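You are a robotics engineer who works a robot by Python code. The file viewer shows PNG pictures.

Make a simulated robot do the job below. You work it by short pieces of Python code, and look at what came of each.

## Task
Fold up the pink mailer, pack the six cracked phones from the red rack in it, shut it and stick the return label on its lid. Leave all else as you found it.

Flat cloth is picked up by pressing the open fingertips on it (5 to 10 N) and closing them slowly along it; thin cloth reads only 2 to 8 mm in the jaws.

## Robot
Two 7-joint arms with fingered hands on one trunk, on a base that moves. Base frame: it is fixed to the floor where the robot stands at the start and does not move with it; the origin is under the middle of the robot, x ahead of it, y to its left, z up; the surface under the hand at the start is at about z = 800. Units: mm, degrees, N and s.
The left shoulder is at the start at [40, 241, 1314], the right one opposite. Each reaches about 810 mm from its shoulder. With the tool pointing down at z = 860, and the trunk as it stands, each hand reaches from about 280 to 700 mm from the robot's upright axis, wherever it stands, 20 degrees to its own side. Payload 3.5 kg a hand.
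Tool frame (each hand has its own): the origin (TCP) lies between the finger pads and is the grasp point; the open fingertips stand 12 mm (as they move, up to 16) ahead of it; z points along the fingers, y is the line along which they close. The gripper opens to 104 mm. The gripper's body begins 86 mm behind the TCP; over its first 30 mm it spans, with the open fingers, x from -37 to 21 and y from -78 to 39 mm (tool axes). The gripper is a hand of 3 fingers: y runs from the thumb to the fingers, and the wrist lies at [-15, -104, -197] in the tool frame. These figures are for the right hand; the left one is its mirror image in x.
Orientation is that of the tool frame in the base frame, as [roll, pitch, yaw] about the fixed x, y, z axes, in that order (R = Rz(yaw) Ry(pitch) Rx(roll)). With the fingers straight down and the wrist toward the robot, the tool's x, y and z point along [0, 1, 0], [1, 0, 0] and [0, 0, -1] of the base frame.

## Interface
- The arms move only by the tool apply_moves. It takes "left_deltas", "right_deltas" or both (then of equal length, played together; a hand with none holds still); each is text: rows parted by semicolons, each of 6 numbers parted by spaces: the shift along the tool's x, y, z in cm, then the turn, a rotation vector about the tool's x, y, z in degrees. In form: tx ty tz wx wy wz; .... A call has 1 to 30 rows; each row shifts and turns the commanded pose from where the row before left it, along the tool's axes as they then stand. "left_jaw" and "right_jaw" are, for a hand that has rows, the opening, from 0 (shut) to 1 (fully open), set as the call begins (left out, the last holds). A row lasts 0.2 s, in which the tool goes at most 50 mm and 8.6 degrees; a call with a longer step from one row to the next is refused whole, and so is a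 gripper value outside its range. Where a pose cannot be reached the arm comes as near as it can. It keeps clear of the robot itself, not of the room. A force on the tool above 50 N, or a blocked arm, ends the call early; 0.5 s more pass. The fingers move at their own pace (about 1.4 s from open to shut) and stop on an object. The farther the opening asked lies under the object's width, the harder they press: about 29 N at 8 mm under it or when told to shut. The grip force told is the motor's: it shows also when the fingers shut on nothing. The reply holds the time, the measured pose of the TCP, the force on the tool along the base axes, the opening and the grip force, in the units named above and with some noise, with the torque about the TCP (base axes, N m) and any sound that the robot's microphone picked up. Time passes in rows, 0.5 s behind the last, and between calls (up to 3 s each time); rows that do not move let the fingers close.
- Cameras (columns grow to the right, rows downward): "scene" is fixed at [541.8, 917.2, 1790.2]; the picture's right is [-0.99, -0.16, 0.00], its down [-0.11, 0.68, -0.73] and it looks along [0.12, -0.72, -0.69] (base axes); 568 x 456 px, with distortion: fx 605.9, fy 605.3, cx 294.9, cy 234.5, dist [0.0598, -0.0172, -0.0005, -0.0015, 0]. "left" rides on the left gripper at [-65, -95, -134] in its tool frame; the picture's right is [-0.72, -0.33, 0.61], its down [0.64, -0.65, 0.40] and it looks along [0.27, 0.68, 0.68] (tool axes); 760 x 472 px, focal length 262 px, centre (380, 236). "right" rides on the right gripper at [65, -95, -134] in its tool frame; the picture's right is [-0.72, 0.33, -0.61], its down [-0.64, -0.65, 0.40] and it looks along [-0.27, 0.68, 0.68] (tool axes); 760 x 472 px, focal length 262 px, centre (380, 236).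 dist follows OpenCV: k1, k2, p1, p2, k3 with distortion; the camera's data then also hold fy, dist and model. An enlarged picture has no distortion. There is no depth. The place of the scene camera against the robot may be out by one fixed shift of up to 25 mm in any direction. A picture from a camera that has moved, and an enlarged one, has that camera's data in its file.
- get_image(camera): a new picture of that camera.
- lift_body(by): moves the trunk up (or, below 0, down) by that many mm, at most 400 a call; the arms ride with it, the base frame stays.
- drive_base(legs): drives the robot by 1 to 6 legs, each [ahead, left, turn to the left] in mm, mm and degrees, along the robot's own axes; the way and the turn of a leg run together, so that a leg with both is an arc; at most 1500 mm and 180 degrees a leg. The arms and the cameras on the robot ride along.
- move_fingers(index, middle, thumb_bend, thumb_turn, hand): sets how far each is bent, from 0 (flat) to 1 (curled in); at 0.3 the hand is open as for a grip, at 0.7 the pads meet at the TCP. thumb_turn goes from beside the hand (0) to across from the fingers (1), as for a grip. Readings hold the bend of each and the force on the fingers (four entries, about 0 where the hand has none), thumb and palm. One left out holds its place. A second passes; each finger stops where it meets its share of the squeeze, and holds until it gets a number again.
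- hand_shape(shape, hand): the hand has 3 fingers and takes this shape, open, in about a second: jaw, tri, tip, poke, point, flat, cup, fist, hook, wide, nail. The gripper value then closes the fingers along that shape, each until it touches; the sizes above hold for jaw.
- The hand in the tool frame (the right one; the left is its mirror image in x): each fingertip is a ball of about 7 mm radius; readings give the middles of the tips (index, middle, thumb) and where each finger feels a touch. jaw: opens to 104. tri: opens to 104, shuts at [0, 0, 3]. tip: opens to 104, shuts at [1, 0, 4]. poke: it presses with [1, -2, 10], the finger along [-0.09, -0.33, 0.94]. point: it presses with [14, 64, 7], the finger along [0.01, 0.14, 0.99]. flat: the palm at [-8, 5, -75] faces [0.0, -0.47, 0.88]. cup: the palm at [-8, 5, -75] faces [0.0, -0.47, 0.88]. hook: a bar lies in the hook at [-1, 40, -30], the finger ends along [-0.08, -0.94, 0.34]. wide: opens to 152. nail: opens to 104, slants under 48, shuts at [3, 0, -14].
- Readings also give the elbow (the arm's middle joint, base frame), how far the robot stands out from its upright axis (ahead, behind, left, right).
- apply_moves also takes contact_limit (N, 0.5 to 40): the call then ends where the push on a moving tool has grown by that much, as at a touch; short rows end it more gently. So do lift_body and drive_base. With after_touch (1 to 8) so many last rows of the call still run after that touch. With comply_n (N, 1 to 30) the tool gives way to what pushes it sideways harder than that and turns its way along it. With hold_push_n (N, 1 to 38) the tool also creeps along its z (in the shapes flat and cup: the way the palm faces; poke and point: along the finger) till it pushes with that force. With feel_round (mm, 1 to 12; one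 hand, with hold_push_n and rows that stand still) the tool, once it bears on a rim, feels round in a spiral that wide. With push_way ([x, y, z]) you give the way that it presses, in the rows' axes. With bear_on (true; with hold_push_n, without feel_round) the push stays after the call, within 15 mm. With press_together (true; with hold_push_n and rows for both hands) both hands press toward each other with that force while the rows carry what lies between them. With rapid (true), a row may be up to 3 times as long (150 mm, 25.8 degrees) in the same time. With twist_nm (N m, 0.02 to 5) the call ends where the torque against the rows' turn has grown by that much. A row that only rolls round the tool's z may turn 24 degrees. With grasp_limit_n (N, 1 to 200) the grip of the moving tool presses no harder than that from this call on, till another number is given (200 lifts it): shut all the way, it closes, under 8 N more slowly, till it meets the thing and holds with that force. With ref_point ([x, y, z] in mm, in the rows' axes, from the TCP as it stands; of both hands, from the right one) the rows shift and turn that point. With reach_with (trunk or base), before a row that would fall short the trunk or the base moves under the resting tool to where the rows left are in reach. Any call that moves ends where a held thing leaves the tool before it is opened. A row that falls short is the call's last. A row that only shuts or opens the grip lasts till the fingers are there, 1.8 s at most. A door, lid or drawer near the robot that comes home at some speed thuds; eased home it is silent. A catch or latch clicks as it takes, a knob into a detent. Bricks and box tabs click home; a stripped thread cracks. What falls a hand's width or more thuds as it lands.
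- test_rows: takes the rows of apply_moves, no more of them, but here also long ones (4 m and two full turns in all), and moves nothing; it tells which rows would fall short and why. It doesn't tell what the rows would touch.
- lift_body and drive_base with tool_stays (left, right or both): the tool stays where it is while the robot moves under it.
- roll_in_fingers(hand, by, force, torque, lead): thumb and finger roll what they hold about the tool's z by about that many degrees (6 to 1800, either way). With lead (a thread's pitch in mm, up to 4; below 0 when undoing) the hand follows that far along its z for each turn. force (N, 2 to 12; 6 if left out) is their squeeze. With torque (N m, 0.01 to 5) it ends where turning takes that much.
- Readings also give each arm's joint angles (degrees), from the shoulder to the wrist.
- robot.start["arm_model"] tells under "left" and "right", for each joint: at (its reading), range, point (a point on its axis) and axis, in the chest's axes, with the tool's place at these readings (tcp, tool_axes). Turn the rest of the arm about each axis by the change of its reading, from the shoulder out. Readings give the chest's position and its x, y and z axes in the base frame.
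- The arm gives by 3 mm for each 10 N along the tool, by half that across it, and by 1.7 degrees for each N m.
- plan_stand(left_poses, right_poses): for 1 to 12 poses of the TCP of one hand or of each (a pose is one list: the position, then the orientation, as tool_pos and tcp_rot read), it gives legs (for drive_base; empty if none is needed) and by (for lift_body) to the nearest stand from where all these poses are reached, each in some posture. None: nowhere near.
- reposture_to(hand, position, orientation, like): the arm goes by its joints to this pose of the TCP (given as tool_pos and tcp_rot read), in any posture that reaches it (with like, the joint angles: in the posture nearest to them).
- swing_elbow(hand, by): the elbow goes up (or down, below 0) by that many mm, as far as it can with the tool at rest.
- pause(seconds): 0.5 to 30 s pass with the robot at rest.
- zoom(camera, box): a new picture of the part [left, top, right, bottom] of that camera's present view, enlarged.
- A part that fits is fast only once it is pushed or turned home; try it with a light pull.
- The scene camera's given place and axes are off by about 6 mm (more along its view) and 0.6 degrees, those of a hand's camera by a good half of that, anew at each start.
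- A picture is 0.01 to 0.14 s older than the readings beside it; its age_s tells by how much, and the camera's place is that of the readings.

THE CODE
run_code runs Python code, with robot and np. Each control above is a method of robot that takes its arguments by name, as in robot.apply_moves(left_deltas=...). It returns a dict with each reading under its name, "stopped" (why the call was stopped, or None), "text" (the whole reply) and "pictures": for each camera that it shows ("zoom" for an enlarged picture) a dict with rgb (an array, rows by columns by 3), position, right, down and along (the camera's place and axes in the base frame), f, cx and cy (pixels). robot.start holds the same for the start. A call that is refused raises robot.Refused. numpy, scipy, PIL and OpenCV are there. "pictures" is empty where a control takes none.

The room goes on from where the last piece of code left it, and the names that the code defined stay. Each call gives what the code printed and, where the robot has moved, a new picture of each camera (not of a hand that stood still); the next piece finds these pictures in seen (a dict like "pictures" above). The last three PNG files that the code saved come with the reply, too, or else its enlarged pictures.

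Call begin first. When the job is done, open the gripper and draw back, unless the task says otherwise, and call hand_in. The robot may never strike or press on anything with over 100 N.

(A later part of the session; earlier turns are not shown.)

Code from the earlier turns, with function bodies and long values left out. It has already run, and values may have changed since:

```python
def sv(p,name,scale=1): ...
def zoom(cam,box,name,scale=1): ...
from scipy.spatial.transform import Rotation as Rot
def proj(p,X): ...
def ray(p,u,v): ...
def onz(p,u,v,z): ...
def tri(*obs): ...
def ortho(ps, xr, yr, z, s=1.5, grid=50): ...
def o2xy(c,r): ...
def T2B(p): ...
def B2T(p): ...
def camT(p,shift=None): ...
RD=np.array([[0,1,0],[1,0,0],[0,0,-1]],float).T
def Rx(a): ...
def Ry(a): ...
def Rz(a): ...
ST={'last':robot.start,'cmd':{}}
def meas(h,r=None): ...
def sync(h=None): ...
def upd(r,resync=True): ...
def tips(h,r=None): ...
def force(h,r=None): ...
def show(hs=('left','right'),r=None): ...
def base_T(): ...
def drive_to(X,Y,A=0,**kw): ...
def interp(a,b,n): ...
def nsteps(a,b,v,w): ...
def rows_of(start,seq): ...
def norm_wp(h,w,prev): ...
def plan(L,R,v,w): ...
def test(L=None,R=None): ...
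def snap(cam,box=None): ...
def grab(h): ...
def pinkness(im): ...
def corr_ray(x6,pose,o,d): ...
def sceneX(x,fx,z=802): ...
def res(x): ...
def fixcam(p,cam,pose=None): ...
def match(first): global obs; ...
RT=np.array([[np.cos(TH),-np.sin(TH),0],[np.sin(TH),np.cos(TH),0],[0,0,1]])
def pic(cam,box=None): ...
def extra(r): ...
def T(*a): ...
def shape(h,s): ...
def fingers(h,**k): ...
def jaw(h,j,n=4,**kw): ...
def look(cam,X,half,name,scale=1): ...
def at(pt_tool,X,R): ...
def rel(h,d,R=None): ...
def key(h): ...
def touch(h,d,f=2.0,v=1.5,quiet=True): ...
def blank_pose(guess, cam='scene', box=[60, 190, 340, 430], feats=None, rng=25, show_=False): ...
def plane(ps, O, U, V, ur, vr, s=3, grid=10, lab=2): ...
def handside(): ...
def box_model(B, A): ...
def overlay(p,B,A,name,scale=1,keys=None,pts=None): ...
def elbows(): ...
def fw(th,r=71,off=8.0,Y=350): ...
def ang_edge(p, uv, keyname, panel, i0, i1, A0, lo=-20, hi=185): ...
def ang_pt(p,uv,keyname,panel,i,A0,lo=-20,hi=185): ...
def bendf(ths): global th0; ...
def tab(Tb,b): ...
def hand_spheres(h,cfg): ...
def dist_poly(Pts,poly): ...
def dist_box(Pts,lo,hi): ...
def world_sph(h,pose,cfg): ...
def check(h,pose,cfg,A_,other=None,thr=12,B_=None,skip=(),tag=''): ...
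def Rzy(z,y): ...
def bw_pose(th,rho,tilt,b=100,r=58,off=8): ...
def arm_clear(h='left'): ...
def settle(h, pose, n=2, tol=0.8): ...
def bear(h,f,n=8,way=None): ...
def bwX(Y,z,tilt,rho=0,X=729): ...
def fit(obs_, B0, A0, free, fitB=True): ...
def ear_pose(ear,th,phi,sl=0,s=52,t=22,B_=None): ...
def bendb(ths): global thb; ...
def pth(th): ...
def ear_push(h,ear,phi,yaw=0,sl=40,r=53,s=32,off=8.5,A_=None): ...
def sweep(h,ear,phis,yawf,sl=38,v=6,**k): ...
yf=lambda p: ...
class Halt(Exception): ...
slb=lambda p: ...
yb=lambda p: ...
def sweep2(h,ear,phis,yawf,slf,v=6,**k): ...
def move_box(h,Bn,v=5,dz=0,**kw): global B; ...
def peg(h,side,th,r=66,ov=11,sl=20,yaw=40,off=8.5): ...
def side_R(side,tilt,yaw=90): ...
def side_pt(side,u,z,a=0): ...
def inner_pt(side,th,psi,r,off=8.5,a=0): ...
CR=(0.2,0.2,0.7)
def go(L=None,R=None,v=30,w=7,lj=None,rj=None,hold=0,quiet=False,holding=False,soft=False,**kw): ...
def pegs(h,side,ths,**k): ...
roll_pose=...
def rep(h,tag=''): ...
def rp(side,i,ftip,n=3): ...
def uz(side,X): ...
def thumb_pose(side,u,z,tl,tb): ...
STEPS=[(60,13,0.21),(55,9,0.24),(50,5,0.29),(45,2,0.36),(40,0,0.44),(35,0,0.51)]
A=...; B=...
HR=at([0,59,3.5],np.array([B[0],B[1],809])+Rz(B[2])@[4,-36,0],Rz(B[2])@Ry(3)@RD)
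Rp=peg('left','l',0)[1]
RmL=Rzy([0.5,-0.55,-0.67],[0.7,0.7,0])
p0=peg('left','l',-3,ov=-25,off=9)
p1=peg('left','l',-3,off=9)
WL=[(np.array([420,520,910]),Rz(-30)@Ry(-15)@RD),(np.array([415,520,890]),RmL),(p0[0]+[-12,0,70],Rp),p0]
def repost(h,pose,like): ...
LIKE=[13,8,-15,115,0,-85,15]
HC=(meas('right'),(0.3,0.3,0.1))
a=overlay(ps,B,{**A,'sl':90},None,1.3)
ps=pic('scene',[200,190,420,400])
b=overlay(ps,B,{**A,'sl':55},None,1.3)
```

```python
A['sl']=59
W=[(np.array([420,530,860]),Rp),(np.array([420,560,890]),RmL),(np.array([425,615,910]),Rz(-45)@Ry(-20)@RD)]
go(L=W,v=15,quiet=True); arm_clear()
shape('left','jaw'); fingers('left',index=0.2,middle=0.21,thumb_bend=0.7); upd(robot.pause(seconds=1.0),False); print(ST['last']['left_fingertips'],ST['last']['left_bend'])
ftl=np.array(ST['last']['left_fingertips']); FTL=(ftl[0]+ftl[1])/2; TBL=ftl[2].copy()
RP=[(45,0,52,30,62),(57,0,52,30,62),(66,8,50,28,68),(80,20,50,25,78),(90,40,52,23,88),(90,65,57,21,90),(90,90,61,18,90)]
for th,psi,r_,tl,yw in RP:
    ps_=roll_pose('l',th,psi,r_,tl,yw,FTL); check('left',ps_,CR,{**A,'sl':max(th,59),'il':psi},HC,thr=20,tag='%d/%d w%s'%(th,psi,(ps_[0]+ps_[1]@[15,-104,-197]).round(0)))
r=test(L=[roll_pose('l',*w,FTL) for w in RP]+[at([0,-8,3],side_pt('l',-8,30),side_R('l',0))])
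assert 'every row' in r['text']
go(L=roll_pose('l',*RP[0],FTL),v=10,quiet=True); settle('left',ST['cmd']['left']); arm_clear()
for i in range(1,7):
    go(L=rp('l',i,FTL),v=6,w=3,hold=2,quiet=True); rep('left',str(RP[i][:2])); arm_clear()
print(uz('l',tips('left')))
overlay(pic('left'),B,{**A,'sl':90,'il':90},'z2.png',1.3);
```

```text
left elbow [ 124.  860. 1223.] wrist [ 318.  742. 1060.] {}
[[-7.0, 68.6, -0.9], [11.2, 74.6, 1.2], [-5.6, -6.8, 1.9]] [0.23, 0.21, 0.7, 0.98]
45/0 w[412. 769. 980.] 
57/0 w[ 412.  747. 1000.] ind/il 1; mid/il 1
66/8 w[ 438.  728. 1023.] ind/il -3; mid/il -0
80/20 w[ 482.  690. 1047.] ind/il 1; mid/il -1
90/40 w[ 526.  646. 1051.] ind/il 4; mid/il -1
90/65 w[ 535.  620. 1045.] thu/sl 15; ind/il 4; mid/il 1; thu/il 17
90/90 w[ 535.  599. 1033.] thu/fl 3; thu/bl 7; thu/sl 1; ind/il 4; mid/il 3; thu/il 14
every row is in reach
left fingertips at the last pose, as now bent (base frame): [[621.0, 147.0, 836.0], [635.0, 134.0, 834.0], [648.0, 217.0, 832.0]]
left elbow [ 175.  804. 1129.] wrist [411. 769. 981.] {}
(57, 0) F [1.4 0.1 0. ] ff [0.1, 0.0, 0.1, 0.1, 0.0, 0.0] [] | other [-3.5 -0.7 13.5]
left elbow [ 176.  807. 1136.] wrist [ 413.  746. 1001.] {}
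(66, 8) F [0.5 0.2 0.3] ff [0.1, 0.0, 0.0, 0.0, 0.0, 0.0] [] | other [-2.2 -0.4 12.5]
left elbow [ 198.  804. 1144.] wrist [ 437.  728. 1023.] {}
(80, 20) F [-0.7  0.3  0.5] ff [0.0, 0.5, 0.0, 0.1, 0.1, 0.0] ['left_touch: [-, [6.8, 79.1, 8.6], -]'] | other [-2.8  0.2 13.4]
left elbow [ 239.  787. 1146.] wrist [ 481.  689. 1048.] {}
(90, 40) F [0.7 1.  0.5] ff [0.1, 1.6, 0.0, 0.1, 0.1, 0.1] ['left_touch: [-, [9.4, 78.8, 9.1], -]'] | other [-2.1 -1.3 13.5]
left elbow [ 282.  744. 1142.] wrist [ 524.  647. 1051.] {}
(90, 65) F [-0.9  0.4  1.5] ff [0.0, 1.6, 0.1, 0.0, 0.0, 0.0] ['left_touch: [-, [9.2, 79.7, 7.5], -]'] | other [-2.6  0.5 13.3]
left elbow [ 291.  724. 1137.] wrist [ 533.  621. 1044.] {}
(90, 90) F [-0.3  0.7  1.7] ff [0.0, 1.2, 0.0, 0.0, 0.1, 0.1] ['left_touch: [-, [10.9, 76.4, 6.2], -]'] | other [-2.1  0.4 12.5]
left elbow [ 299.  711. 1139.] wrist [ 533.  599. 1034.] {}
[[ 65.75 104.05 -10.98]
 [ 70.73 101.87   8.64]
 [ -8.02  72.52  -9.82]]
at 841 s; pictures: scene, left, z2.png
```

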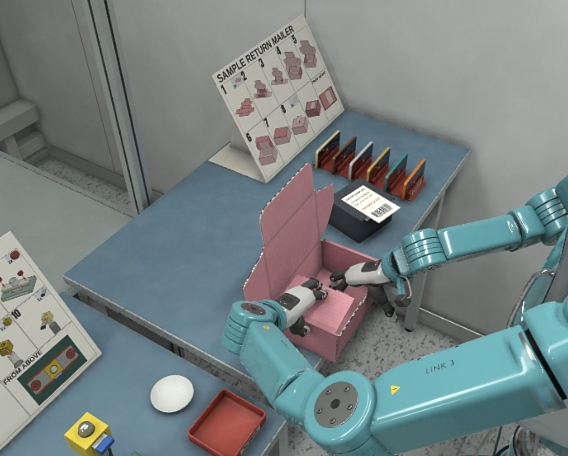

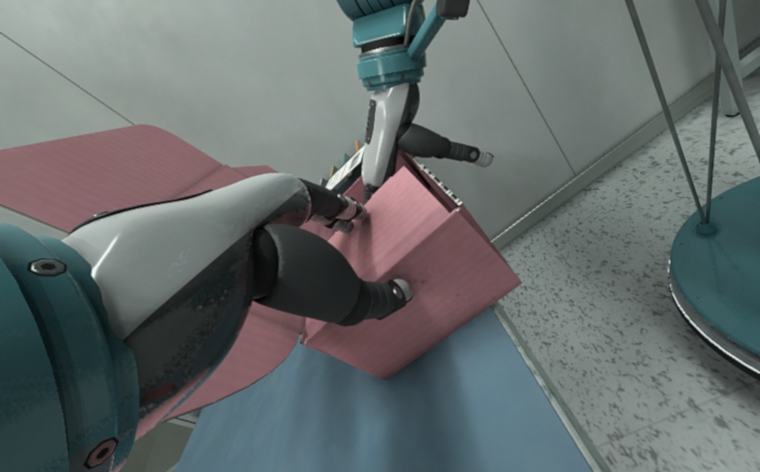

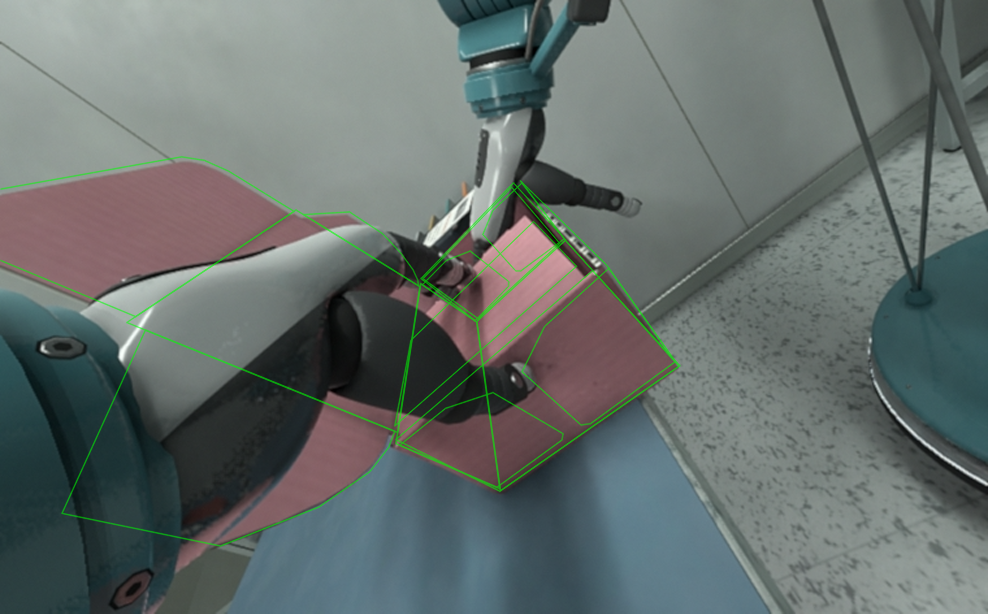

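```python
SOUNDS=[]
def snd(r):
    for l in r['text'].split('\n'):
        if any(k in l for k in ('click','sound','thud','heard','crack')): print('SOUND',l); SOUNDS.append(l)
for z,tl,b in STEPS:
    snd(go(L=thumb_pose('l',-9.5,z,tl,TBL),v=3,w=1.5,quiet=True))
    snd(fingers('left',index=b,middle=b)); print(uz('l',tips('left')).round(0).tolist()); rep('left',str((z,tl,b)))
snd(go(L=thumb_pose('l',-9.5,29,0,TBL),v=2,quiet=True))
for b in (0.56,0.61,0.66,0.72,0.76):
    snd(fingers('left',index=b,middle=b)); print(uz('l',tips('left')).round(0).tolist()); rep('left',str(b))
look('right',side_pt('l',7,5),55,'z1.png',1.2);
```

```text
[[65.0, 83.0, -4.0], [71.0, 80.0, 13.0], [-9.0, 60.0, -1.0]]
(60, 13, 0.21) F [0.2 0.3 1.1] ff [0.1, 0.9, 0.0, 0.0, 0.0, 0.0] ['left_touch: [-, [8.6, 73.6, 5.8], -]'] | other [-3.  -1.2 12.7]
[[62.0, 67.0, -0.0], [67.0, 66.0, 19.0], [-7.0, 55.0, 4.0]]
(55, 9, 0.24) F [-0.1  1.   0.3] ff [0.8, 0.5, 0.1, 0.0, 2.8, 0.0] ['left_touch: [[-6.6, 62.8, 5.1], [12.5, 66.9, 7.8], [-3.3, 2.1, 2.5]]'] | other [-2.4 -1.7 12.1]
[[60.0, 57.0, 0.0], [62.0, 56.0, 16.0], [-6.0, 53.0, 3.0]]
(50, 5, 0.29) F [-0.2  3.4  2.6] ff [0.8, 1.2, 0.1, 0.0, 5.4, 0.1] ['left_touch: [[-6.2, 58.7, 6.5], [10.2, 60.2, 7.7], [-3.0, 2.9, 0.3]]'] | other [-3.  -1.9 11.9]
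[[53.0, 44.0, -0.0], [54.0, 43.0, 17.0], [-7.0, 46.0, 4.0]]
(45, 2, 0.36) F [-0.3  1.5  0.2] ff [1.4, 0.6, 0.0, 0.0, 2.6, 0.1] ['left_touch: [[-6.1, 50.7, 8.4], [11.5, 52.4, 8.3], [-2.2, 2.1, 1.1]]'] | other [-2.5 -0.9 13.1]
[[41.0, 37.0, 1.0], [42.0, 37.0, 18.0], [-8.0, 40.0, 7.0]]
(40, 0, 0.44) F [0.2 0.4 0.3] ff [1.6, 0.2, 0.1, 0.0, 2.1, 0.1] ['left_touch: [[-5.6, 38.8, 7.4], -, [-0.8, 1.2, 2.2]]'] | other [-1.9 -0.3 12.3]
[[33.0, 33.0, 2.0], [27.0, 34.0, 19.0], [-9.0, 37.0, 9.0]]
(35, 0, 0.51) F [ 0.1 -1.4 -0.6] ff [0.0, 2.9, 0.0, 0.0, 2.1, 0.0] ['left_touch: [-, [10.9, 25.4, 5.3], [0.7, 1.1, 1.3]]'] | other [-3.8 -1.  11.9]
[[29.0, 27.0, -1.0], [29.0, 27.0, 17.0], [-8.0, 30.0, 6.0]]
0.56 F [-0.5 -2.5  2.7] ff [3.1, 3.3, 0.0, 0.0, 3.2, 0.0] ['left_touch: [[-6.4, 25.5, 6.0], [11.9, 25.5, 5.9], [1.3, 0.7, 1.8]]'] | other [-1.2  0.9 12.2]
[[29.0, 28.0, 1.0], [30.0, 28.0, 17.0], [-9.0, 30.0, 8.0]]
0.61 F [ 0.7 -4.4  2.2] ff [3.1, 3.3, 0.0, 0.0, 1.6, 0.0] ['left_touch: [[-6.8, 24.6, 6.2], [11.0, 24.3, 6.9], [1.3, -1.9, 2.4]]'] | other [-2.5  0.1 11.6]
[[30.0, 28.0, -1.0], [30.0, 27.0, 18.0], [-8.0, 31.0, 8.0]]
0.66 F [-0.3 -3.7  3.3] ff [3.6, 4.6, 0.0, 0.0, 3.8, 0.0] ['left_touch: [[-7.2, 24.9, 7.2], [11.7, 24.8, 7.4], [1.6, -1.3, 2.5]]'] | other [-1.9 -0.6 11.4]
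[[28.0, 27.0, -1.0], [28.0, 27.0, 18.0], [-7.0, 30.0, 8.0]]
0.72 F [-0.2 -3.2  3.9] ff [4.5, 5.1, 0.0, 0.0, 4.8, 0.0] ['left_touch: [[-7.0, 24.9, 6.8], [11.5, 24.5, 6.5], [2.2, -0.9, 3.2]]'] | other [-2.  -0.6 11.9]
[[28.0, 27.0, -1.0], [29.0, 29.0, 18.0], [-8.0, 31.0, 9.0]]
0.76 F [ 0.7 -1.3  2. ] ff [6.5, 0.8, 0.0, 0.0, 5.4, 0.1] ['left_touch: [[-7.4, 26.1, 6.3], [9.7, 26.1, 6.7], [1.9, 0.8, 2.0]]'] | other [-2.6 -1.1 12.5]
at 863 s; pictures: scene, left, z1.png
```

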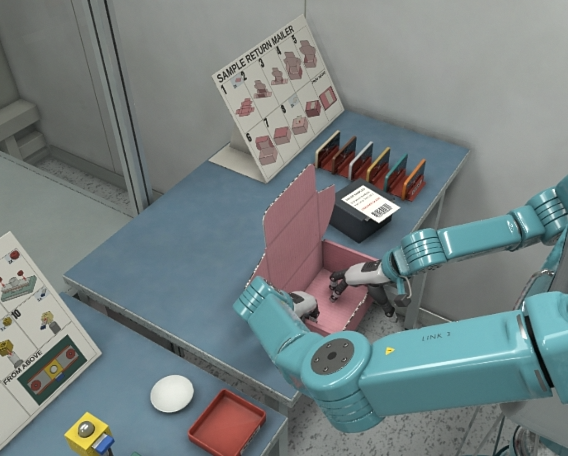

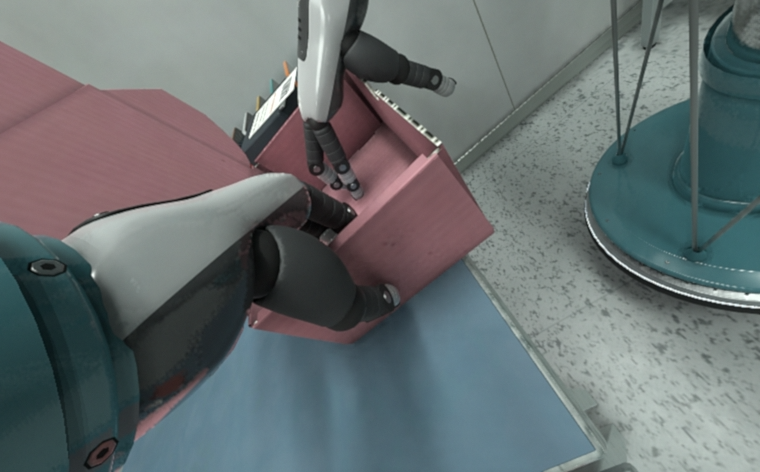

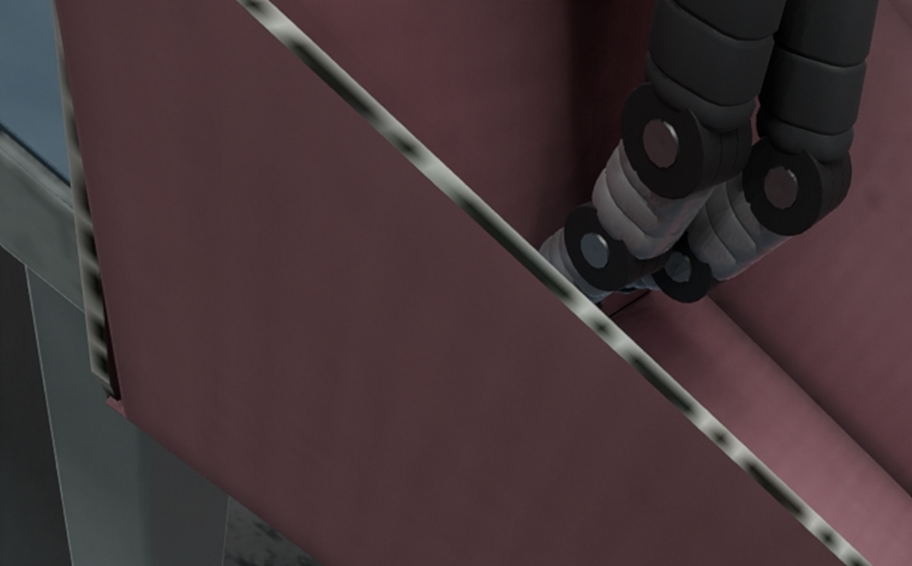

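```python
fingers('left',index=0.56,middle=0.56)
snd(go(L=(None,None),hold=2,grasp_limit_n=30,quiet=True))
for b in (0.61,0.66,0.72):
    snd(fingers('left',index=b,middle=b)); print(uz('l',tips('left')).round(0).tolist()); rep('left',str(b))
look('right',side_pt('l',7,5),55,'z1.png',1.2);
```

```text
[[19.0, 28.0, 1.0], [20.0, 27.0, 17.0], [-10.0, 29.0, 8.0]]
0.61 F [-0.  -2.9  1.2] ff [11.8, 2.9, 0.0, 0.0, 11.7, 0.1] ['left_touch: [[-6.4, 16.3, 4.8], [11.1, 16.1, 4.8], [1.2, -2.5, 2.0]]'] | other [-1.8  2.5 12.4]
[[18.0, 27.0, 0.0], [19.0, 28.0, 17.0], [-11.0, 29.0, 8.0]]
0.66 F [ 0.1 -4.7  4.3] ff [7.4, 6.4, 0.0, 0.1, 8.4, 0.1] ['left_touch: [[-5.5, 13.5, 6.9], [10.4, 14.8, 7.4], [2.2, -4.8, 4.5]]'] | other [-0.4  2.6 13.2]
[[9.0, 25.0, -2.0], [9.0, 25.0, 16.0], [-12.0, 27.0, 7.0]]
0.72 F [ 1.2 -3.6 -0.8] ff [2.5, 4.0, 0.0, 0.0, 2.6, 0.0] ['left_touch: [[-7.6, 6.3, 5.2], [11.1, 6.4, 4.3], [1.6, -3.6, 2.7]]'] | other [-0.9  2.5 12.5]
at 869 s; pictures: scene, left, z1.png
```

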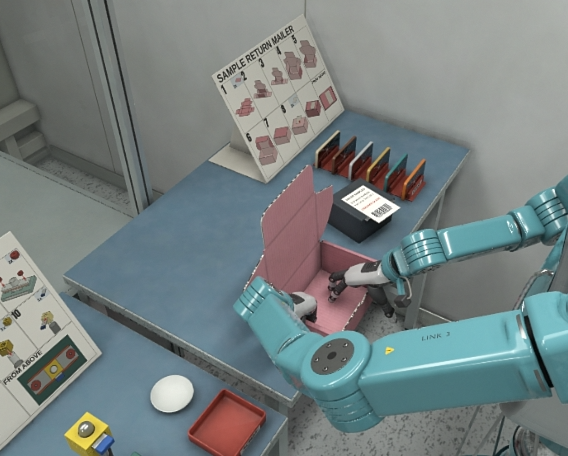

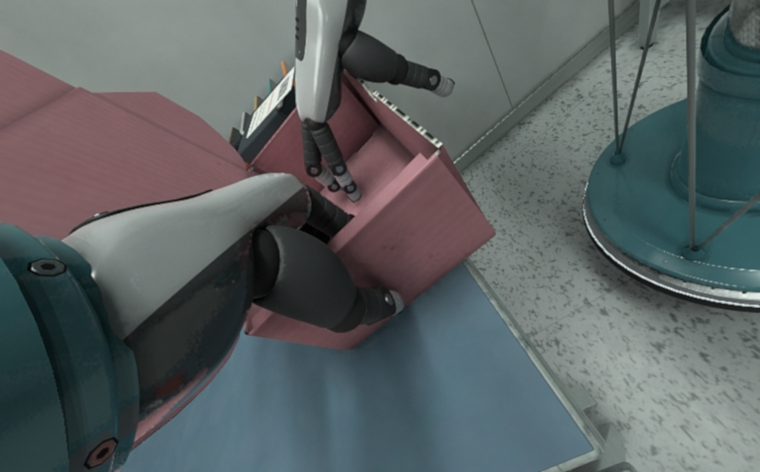

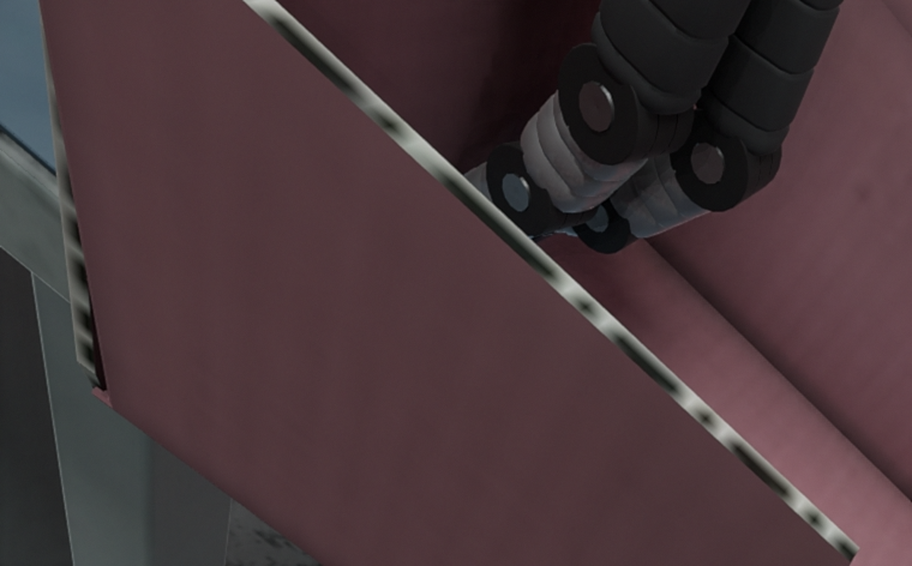

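```python
snd(fingers('left',index=0.77,middle=0.77)); print(uz('l',tips('left')).round(0).tolist()); rep('left')
for b in (0.66,0.58,0.5): snd(fingers('left',index=b,middle=b))
rep('left')
go(L=thumb_pose('l',-17,29,0,TBL),v=2,hold=2,quiet=True); rep('left')
go(L=thumb_pose('l',-18,115,0,TBL),v=10,quiet=True)
go(L=(np.array([480,500,940]),Rz(-55)@Ry(-5)@RD),v=15,quiet=True)
sync('right'); go(R=rel('right',[0,0,14]),v=4,quiet=True); go(R=rel('right',[0,0,95]),v=15,quiet=True)
go(R=(np.array([520,285,910]),Rz(40)@RD),v=15,quiet=True)
A.update({'sl':90,'il':180})
look('right',side_pt('l',7,5),55,'z1.png',1.3); ps=pic('scene',[220,150,420,370]); overlay(ps,B,A,'z2.png',1.7);
print(ST['last']['left_joint angles'],ST['last']['right_joint angles'])
```

```text
[[6.0, 27.0, -2.0], [5.0, 27.0, 13.0], [-13.0, 26.0, 6.0]]
 F [ 1.6 -3.5  0. ] ff [9.9, 12.3, 0.1, 0.0, 18.8, 0.0] ['left_touch: [[-7.7, 2.3, 3.4], [6.6, 2.9, 3.0], [0.0, -5.2, 4.4]]'] | other [-1.   3.6 12.3]
SOUND heard: click, click
 F [ 0.2  0.9 -0.1] ff [0.0, 0.1, 0.0, 0.1, 0.6, 0.0] ['left_touch: [-, -, [-0.1, -2.1, 4.6]]'] | other [-0.1  0.4 12.3]
 F [ 0.1 -0.3 -0.2] ff [0.0, 0.0, 0.1, 0.0, 0.0, 0.1] [] | other [-0.6  1.2 12. ]
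[46.0, 54.5, -62.8, 110.2, -113.7, 44.8, 172.5] [36.1, 20.2, -48.7, 96.3, 32.0, -67.9, 11.0]
at 884 s; pictures: scene, right, left, z1.png, z2.png
```

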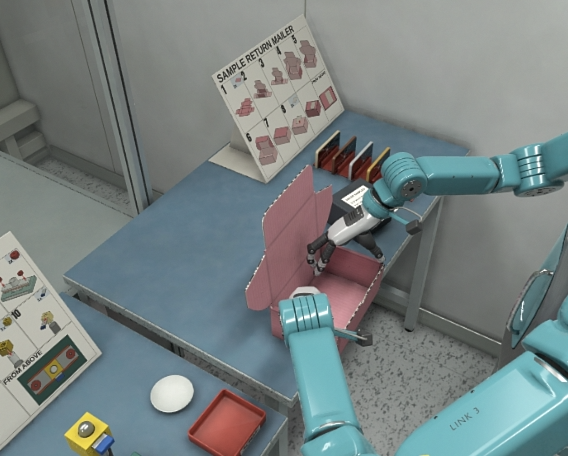

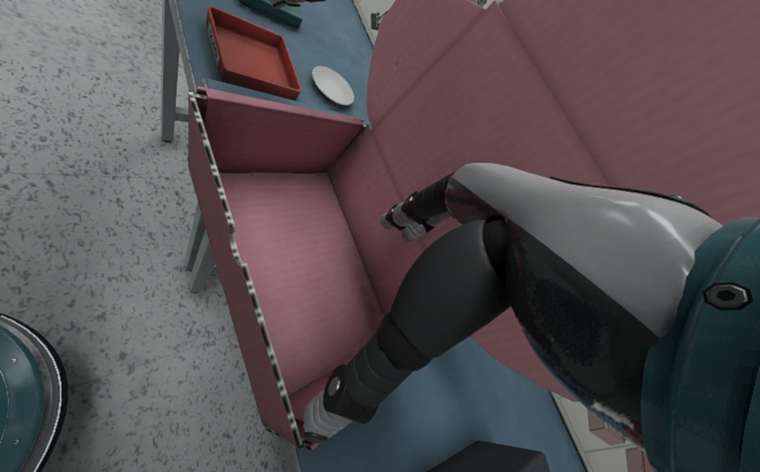

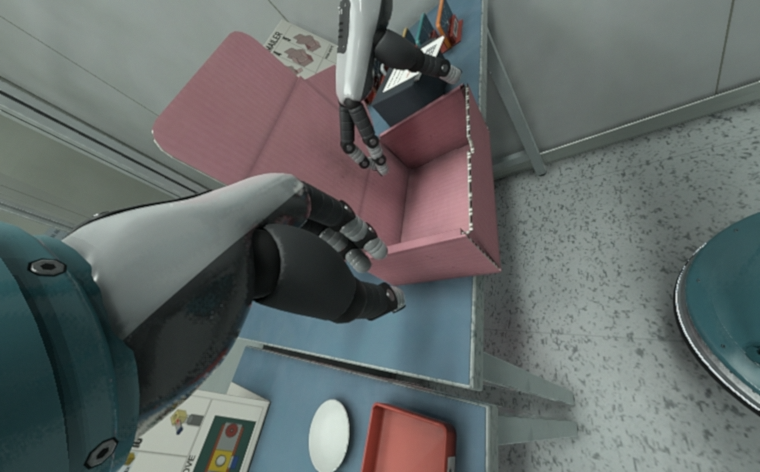

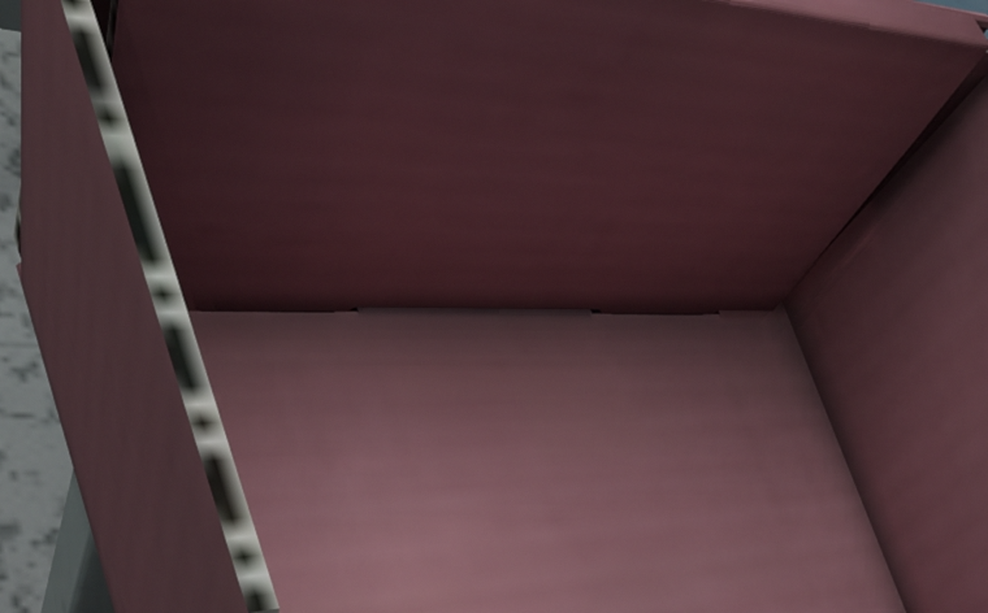

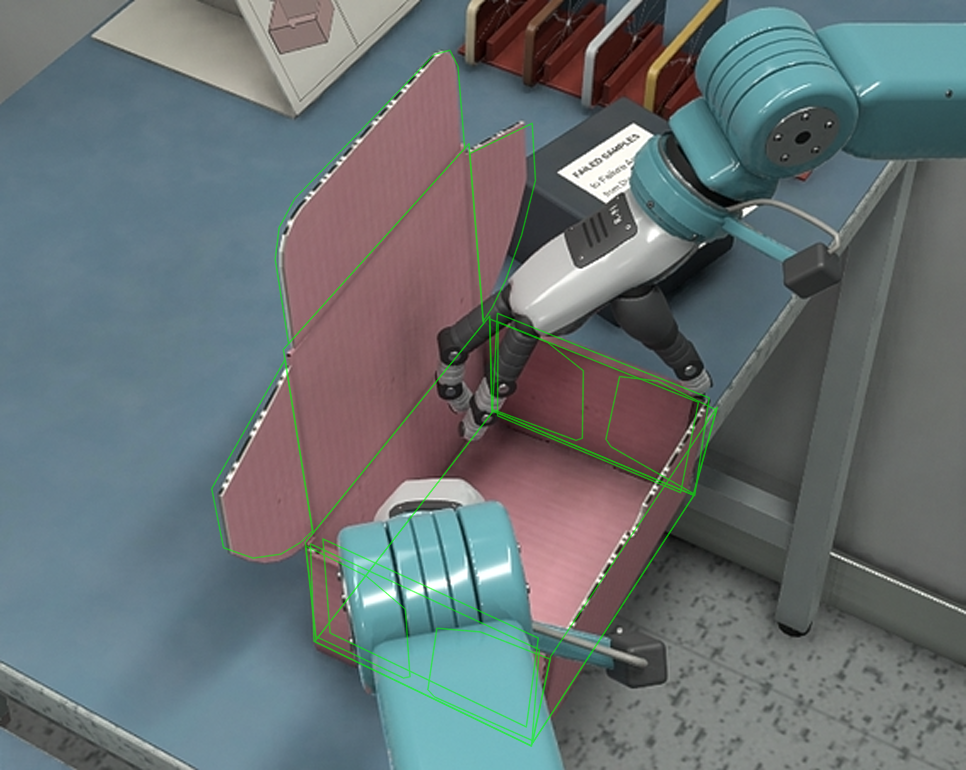

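```python
pl=pic('left'); pr=pic('right')
B,A=fit([(pr,1,327,173,'base',2),(pr,1,192,93,'f',2),(pr,1,302,446,'f',1),(pr,1,369,127,'b',2),(pl,1,500,270,'base',3),(pl,1,471,233,'f',2),(pl,1,467,87,'f',1),(pl,1,409,168,'base',1),(ps,1.7,222,492,'dl',5),(ps,1.7,523,122,'dr',5),(ps,1.7,313,548,'b',2),(ps,1.7,487,317,'b',1)],B,A,['b','lid','f'])
ims=[]
for cam,side in (('right','l'),('left','r')):
    for a_ in (37,-37):
        X=side_pt(side,7.5,1,a_); q=look(cam,X,18,None); sg=1 if side=='l' else -1
        ims.append(plane(q,X,Rz(B[2])@[sg,0,0],[0,0,1],(-28,28),(-10,14),10,0))
sv(np.clip(np.vstack([np.hstack(ims[:2]),np.hstack(ims[2:])])*1.5,0,255),'z1.png')
```

```text
B [531.4 328.7   3. ] {'b': 89.0, 'lid': -5.2, 'f': 87.0} res [2.4 1.4 1.1 3.6 1.6 2.8 2.6 0.8 2.1 1.4 2.  1. ]
at 884 s; pictures: z1.png
```

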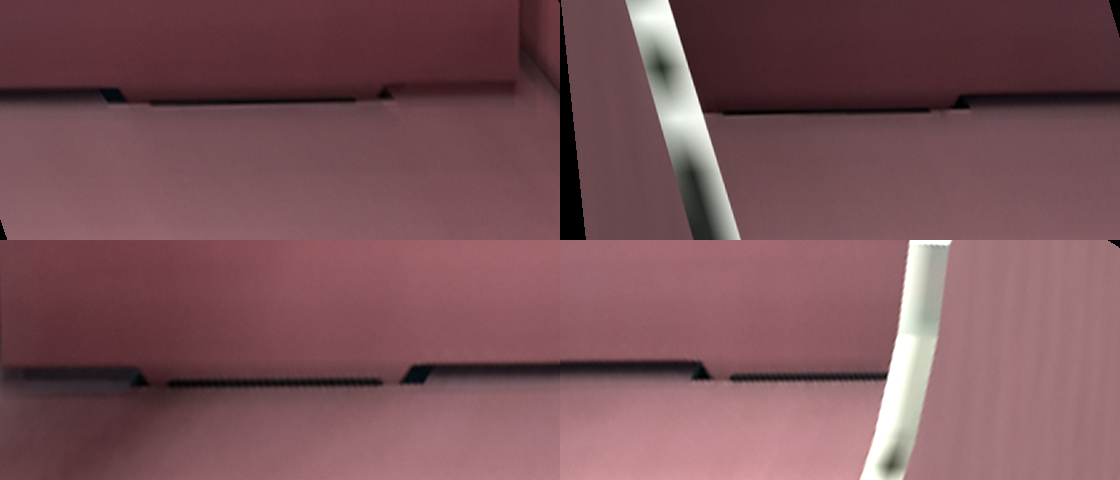

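```python
go(R=(np.array([470,120,960]),RD),v=20,quiet=True)
shape('left','jaw'); jaw('left',0.42,4)
RL90=Rz(B[2]-90)@RD
G=at([0,0,3],side_pt('r',3.5,26,-12),RL90)
check('left',G,(0.6,0.6,0.6),A,thr=15,tag='G')
r=test(L=[(np.array([490,400,950]),Rz(-80)@RD),(G[0]+[0,0,95],RL90),G]); assert 'every row' in r['text']
go(L=[(np.array([490,400,950]),Rz(-80)@RD),(G[0]+[0,0,95],RL90)],v=15,quiet=True); settle('left',ST['cmd']['left'])
go(L=G,v=8,quiet=True); snd(jaw('left',0.2,4))
snd(go(L=(None,None),lj=0.0,grasp_limit_n=26,hold=6))
snd(go(L=rel('left',[0,0,-2]),v=1,hold=3)); 
for j in (0.06,0.12,0.35): snd(jaw('left',j,4))
snd(go(L=(G[0]+[0,0,95],RL90),v=10,quiet=True))
go(L=(np.array([480,500,940]),Rz(-60)@Ry(-5)@RD),v=15,quiet=True)
ims=[]
for a_ in (37,-37):
    X=side_pt('r',7.5,1,a_); q=look('left',X,18,None); ims.append(plane(q,X,Rz(B[2])@[-1,0,0],[0,0,1],(-28,28),(-10,14),10,0))
sv(np.clip(np.hstack(ims)*1.5,0,255),'z1.png')
```

```text
G ind/fr 5; mid/fr 6; mid/br 11; ind/sr 8; mid/sr 8; thu/ir 10
every row is in reach
left fingertips at the last pose, as now bent (base frame): [[557.0, -12.0, 827.0], [573.0, -18.0, 827.0], [582.0, 41.0, 828.0]]
L p [526.3 226.5 830.9] z [ 0.  0. -1.] y [ 0.05 -1.   -0.  ] F [ 0.3  0.2 -0.7] w 5.6 gf 25.7 ff [16.1, 8.4, 0.0, 0.0, 24.2, 0.0]
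  stop: None ['left_touch: [[-3.2, 6.4, 3.2], [9.6, 6.3, 4.2], [2.4, -4.4, 1.9]]']
L p [526.2 226.5 829.6] z [ 0.  0. -1.] y [ 0.05 -1.   -0.  ] F [-0.2  0.6  2.3] w 5.6 gf 26.2 ff [16.2, 8.6, 0.0, 0.0, 25.1, 0.0]
  stop: None ['left_touch: [[-3.7, 6.6, 2.6], [10.8, 6.2, 3.9], [2.6, -3.6, 2.1]]']
at 916 s; pictures: scene, right, left, z1.png
```

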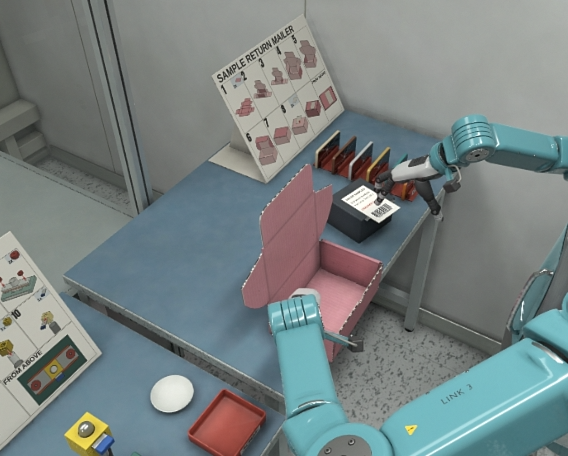

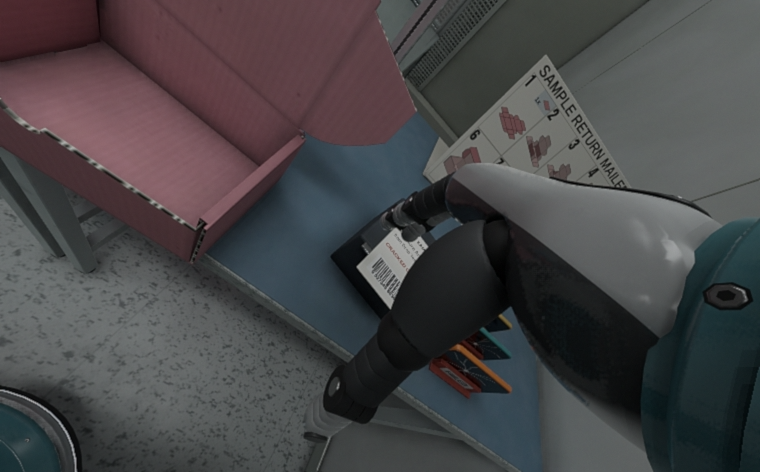

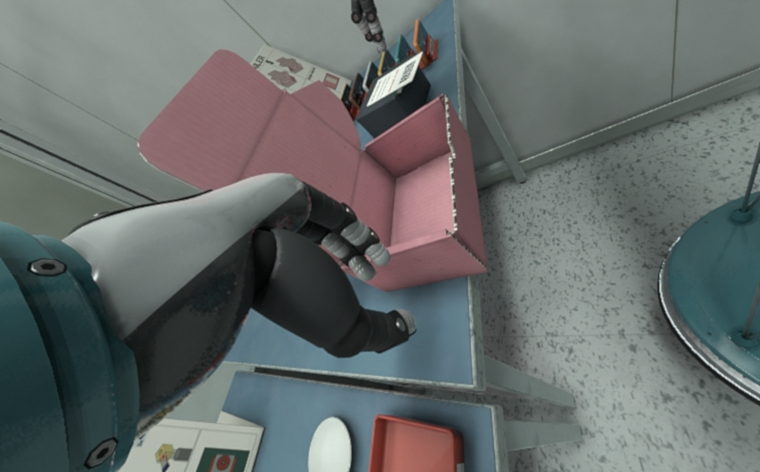

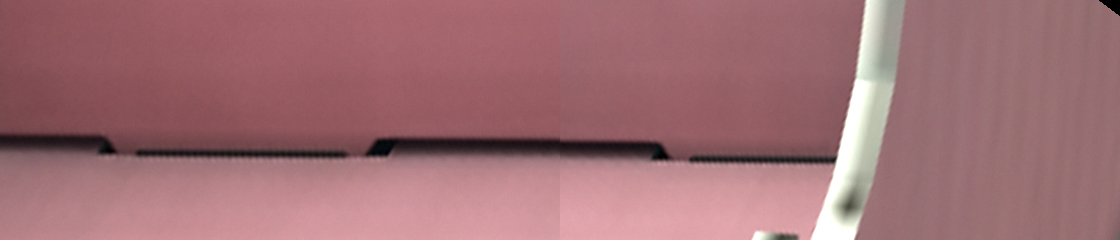

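```python
shape('right','flat'); upd(robot.pause(seconds=1.0),False)
Rf=Rz(B[2]+62)@Ry(-12)@RD
G=at([-11,88,-24],side_pt('r',6,88,-2),Rf)
check('right',G,(0,0,'flat'),A,thr=15,tag='G')
go(R=[(G[0]+[0,0,50],Rf),(G[0]+[0,0,8],Rf)],v=15,quiet=True)
snd(touch('right',[0,0,-20],f=2)); rep('right')
for i in range(5):
    snd(go(R=rel('right',[0,0,-3]),v=1.5,hold=2,quiet=True)); rep('right')
    if force('right')[2]>11: break
ims=[]
def tabs_view(cam,side):
    sg=1 if side=='l' else -1; o=[]
    for a_ in (37,-37):
        X=side_pt(side,7.5,1,a_); q=look(cam,X,18,None); o.append(plane(q,X,Rz(B[2])@[sg,0,0],[0,0,1],(-28,28),(-6,8),10,0))
    return np.clip(np.hstack(o)*1.5,0,255)
ims.append(tabs_view('left','r'))
snd(go(R=(G[0]+[0,0,50],Rf),v=6,quiet=True))
ims.append(tabs_view('left','r')); sv(np.vstack(ims),'z1.png')
```

```text
G ind/sr 10; mid/sr 9; thu/sr 10; ind/ir 7; mid/ir 4; thu/ir 12
  (touch)
SOUND heard: click, click
 F [-0.5 -0.3  0.3] ff [0.1, 1.8, 0.1, 0.0, 0.0, 0.1] ['right_touch: [-, [-11.0, 92.4, -25.9], -]', 'heard: click, click'] | other [0.2 0.3 0.6]
 F [-1.3  0.5  5. ] ff [0.0, 4.7, 0.1, 0.1, 0.0, 0.0] ['right_touch: [-, [-10.9, 91.9, -27.2], -]'] | other [-0.8  0.9  0.3]
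 F [-0.5  0.4  7.3] ff [0.7, 6.3, 0.0, 0.0, 0.0, 0.0] ['right_touch: [[9.1, 80.7, -29.7], [-11.3, 92.2, -28.8], -]'] | other [ 0.2 -0.6  0. ]
 F [-0.9  1.4  9.1] ff [0.1, 8.9, 0.1, 0.0, 0.0, 0.0] ['right_touch: [-, [-13.1, 92.2, -30.1], -]'] | other [ 1.1 -0.5  0.2]
 F [-2.   0.9 11.9] ff [0.7, 10.8, 0.1, 0.0, 0.0, 0.1] ['right_touch: [[9.9, 80.4, -31.8], [-12.0, 90.8, -28.4], -]'] | other [-0.   0.3  0.8]
at 931 s; pictures: scene, right, z1.png
```

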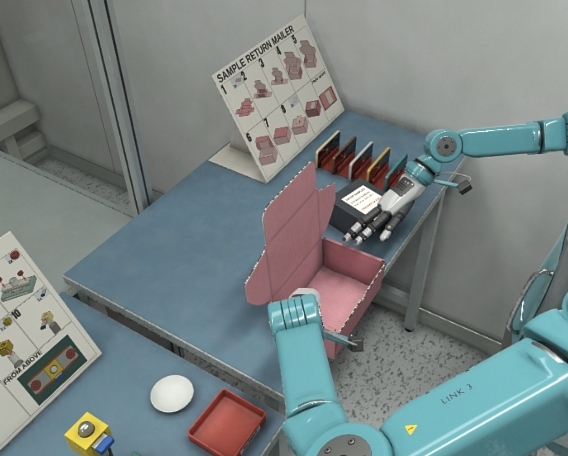

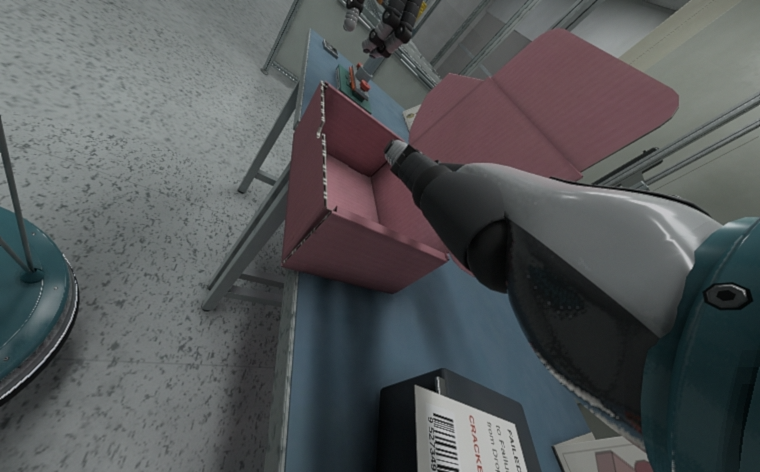

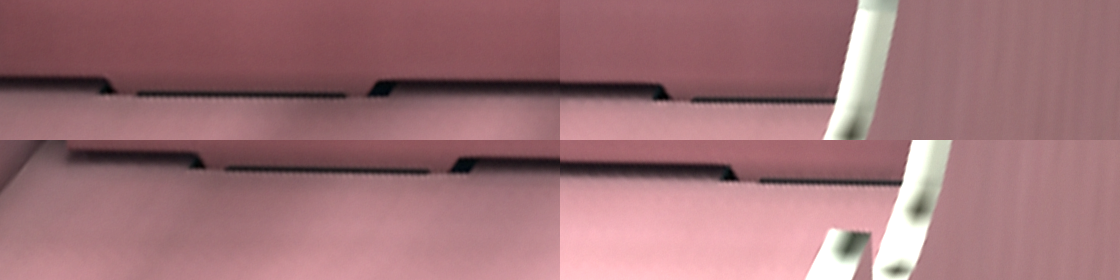

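```python
pl=pic('left'); pr=pic('right'); ps=pic('scene',[220,150,420,370])
sv(np.vstack([overlay(pl,B,A,None,1,keys=['base','f','b','sl','sr','lid']),overlay(pr,B,A,None,1,keys=['base','f','b','sl','sr','lid'])]),'z1.png'); overlay(ps,B,A,'z2.png',1.5,keys=['base','f','b','sl','sr','lid','dl','dr']);
```

```text
at 931 s; pictures: z1.png, z2.png
```

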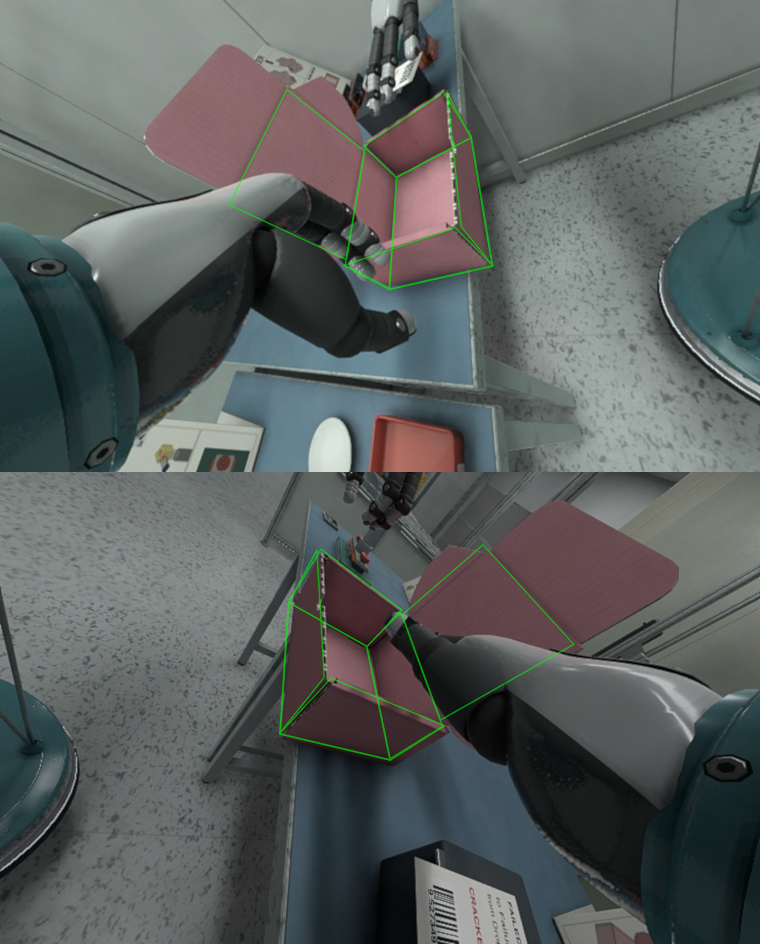

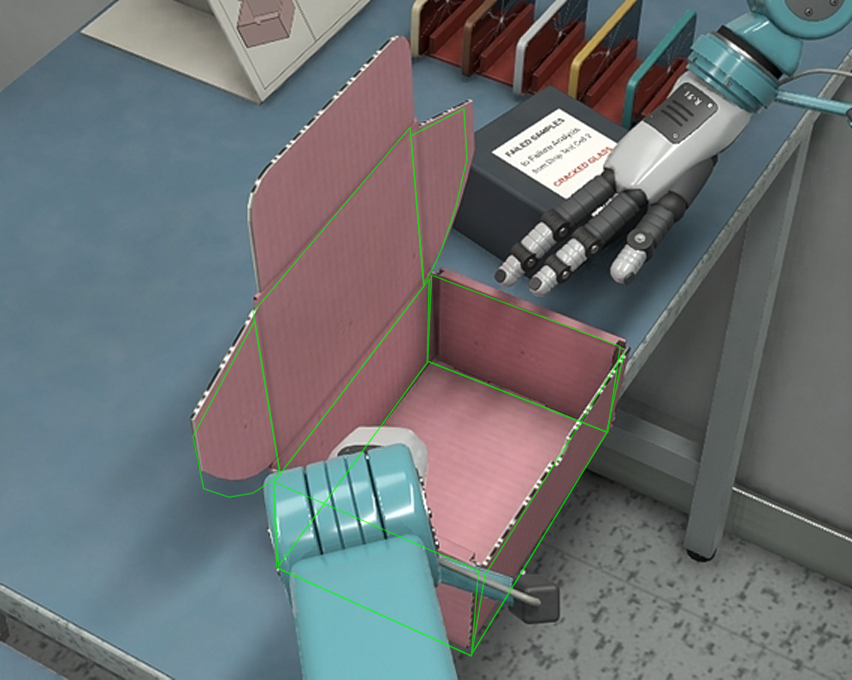

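```python
B=[533.5,323.0,1.8]
def press_top(h,side):
    sg=1 if side=='l' else -1; Rf=Rz(B[2]-sg*62)@Ry(-12)@RD; G=at([11*sg,88,-24],side_pt(side,6,88,-2),Rf); k=key(h)
    go(**{k:[(G[0]+[0,0,50],Rf),(G[0]+[0,0,8],Rf)]},v=15,quiet=True)
    snd(touch(h,[0,0,-20],f=2)); snd(go(**{k:rel(h,[0,0,-4])},v=1.5,hold=2,quiet=True)); rep(h)
    snd(go(**{k:(G[0]+[0,0,50],Rf)},v=4,quiet=True))
press_top('right','r')
go(R=(np.array([450,110,970]),Rz(10)@RD),v=20,quiet=True)
shape('left','flat'); upd(robot.pause(seconds=1.0),False); press_top('left','l')
go(L=rel('left',[0,0,40]),quiet=True); shape('left','jaw'); jaw('left',0.45,6)
G=at([0,0,3],side_pt('l',3,55,-10),side_R('l',0))
go(L=(G[0]+[0,0,70],G[1]),v=15,quiet=True); settle('left',ST['cmd']['left']); go(L=G,v=10,quiet=True)
jaw('left',0.2,4); snd(go(L=(None,None),lj=0.0,grasp_limit_n=14,hold=6))
r=test(L=[(G[0]+[90,7,0],G[1])])
```

```text
(touch)
 F [-0.7  1.   5.1] ff [0.1, 4.5, 0.1, 0.1, 0.1, 0.1] ['right_touch: [-, [-12.4, 91.0, -29.6], -]'] | other [ 0.1 -0.1  0. ]
  (touch)
 F [-0.7  0.3  4.6] ff [0.1, 4.0, 0.0, 0.0, 0.1, 0.0] ['left_touch: [-, [11.4, 93.0, -26.6], -]'] | other [-0.8 -0.3  1. ]
L p [521.6 429.  860.7] z [ 0.01  0.   -1.  ] y [ 0.03 -1.    0.  ] F [ 0.4  0.1 -0.8] w 3.5 gf 14.7 ff [9.4, 4.6, 0.1, 0.0, 14.1, 0.0]
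  stop: None ['left_touch: [[-7.1, 2.7, 3.7], [12.1, 3.7, 3.7], [-0.1, -6.5, 3.2]]']
left hand would fall short: row 1 (row 1: the arm is stretched; short by 5.0 mm and 0.0 degrees; the last pose is in reach with the trunk moved by -100.0 mm; with reach_with the robot looks for a place from which the rows are in reach)
left fingertips at the last pose, as now bent (base frame): [[720.0, 172.0, 857.0], [737.0, 164.0, 857.0], [733.0, 187.0, 858.0]]
at 966 s; pictures: scene, right, left
```

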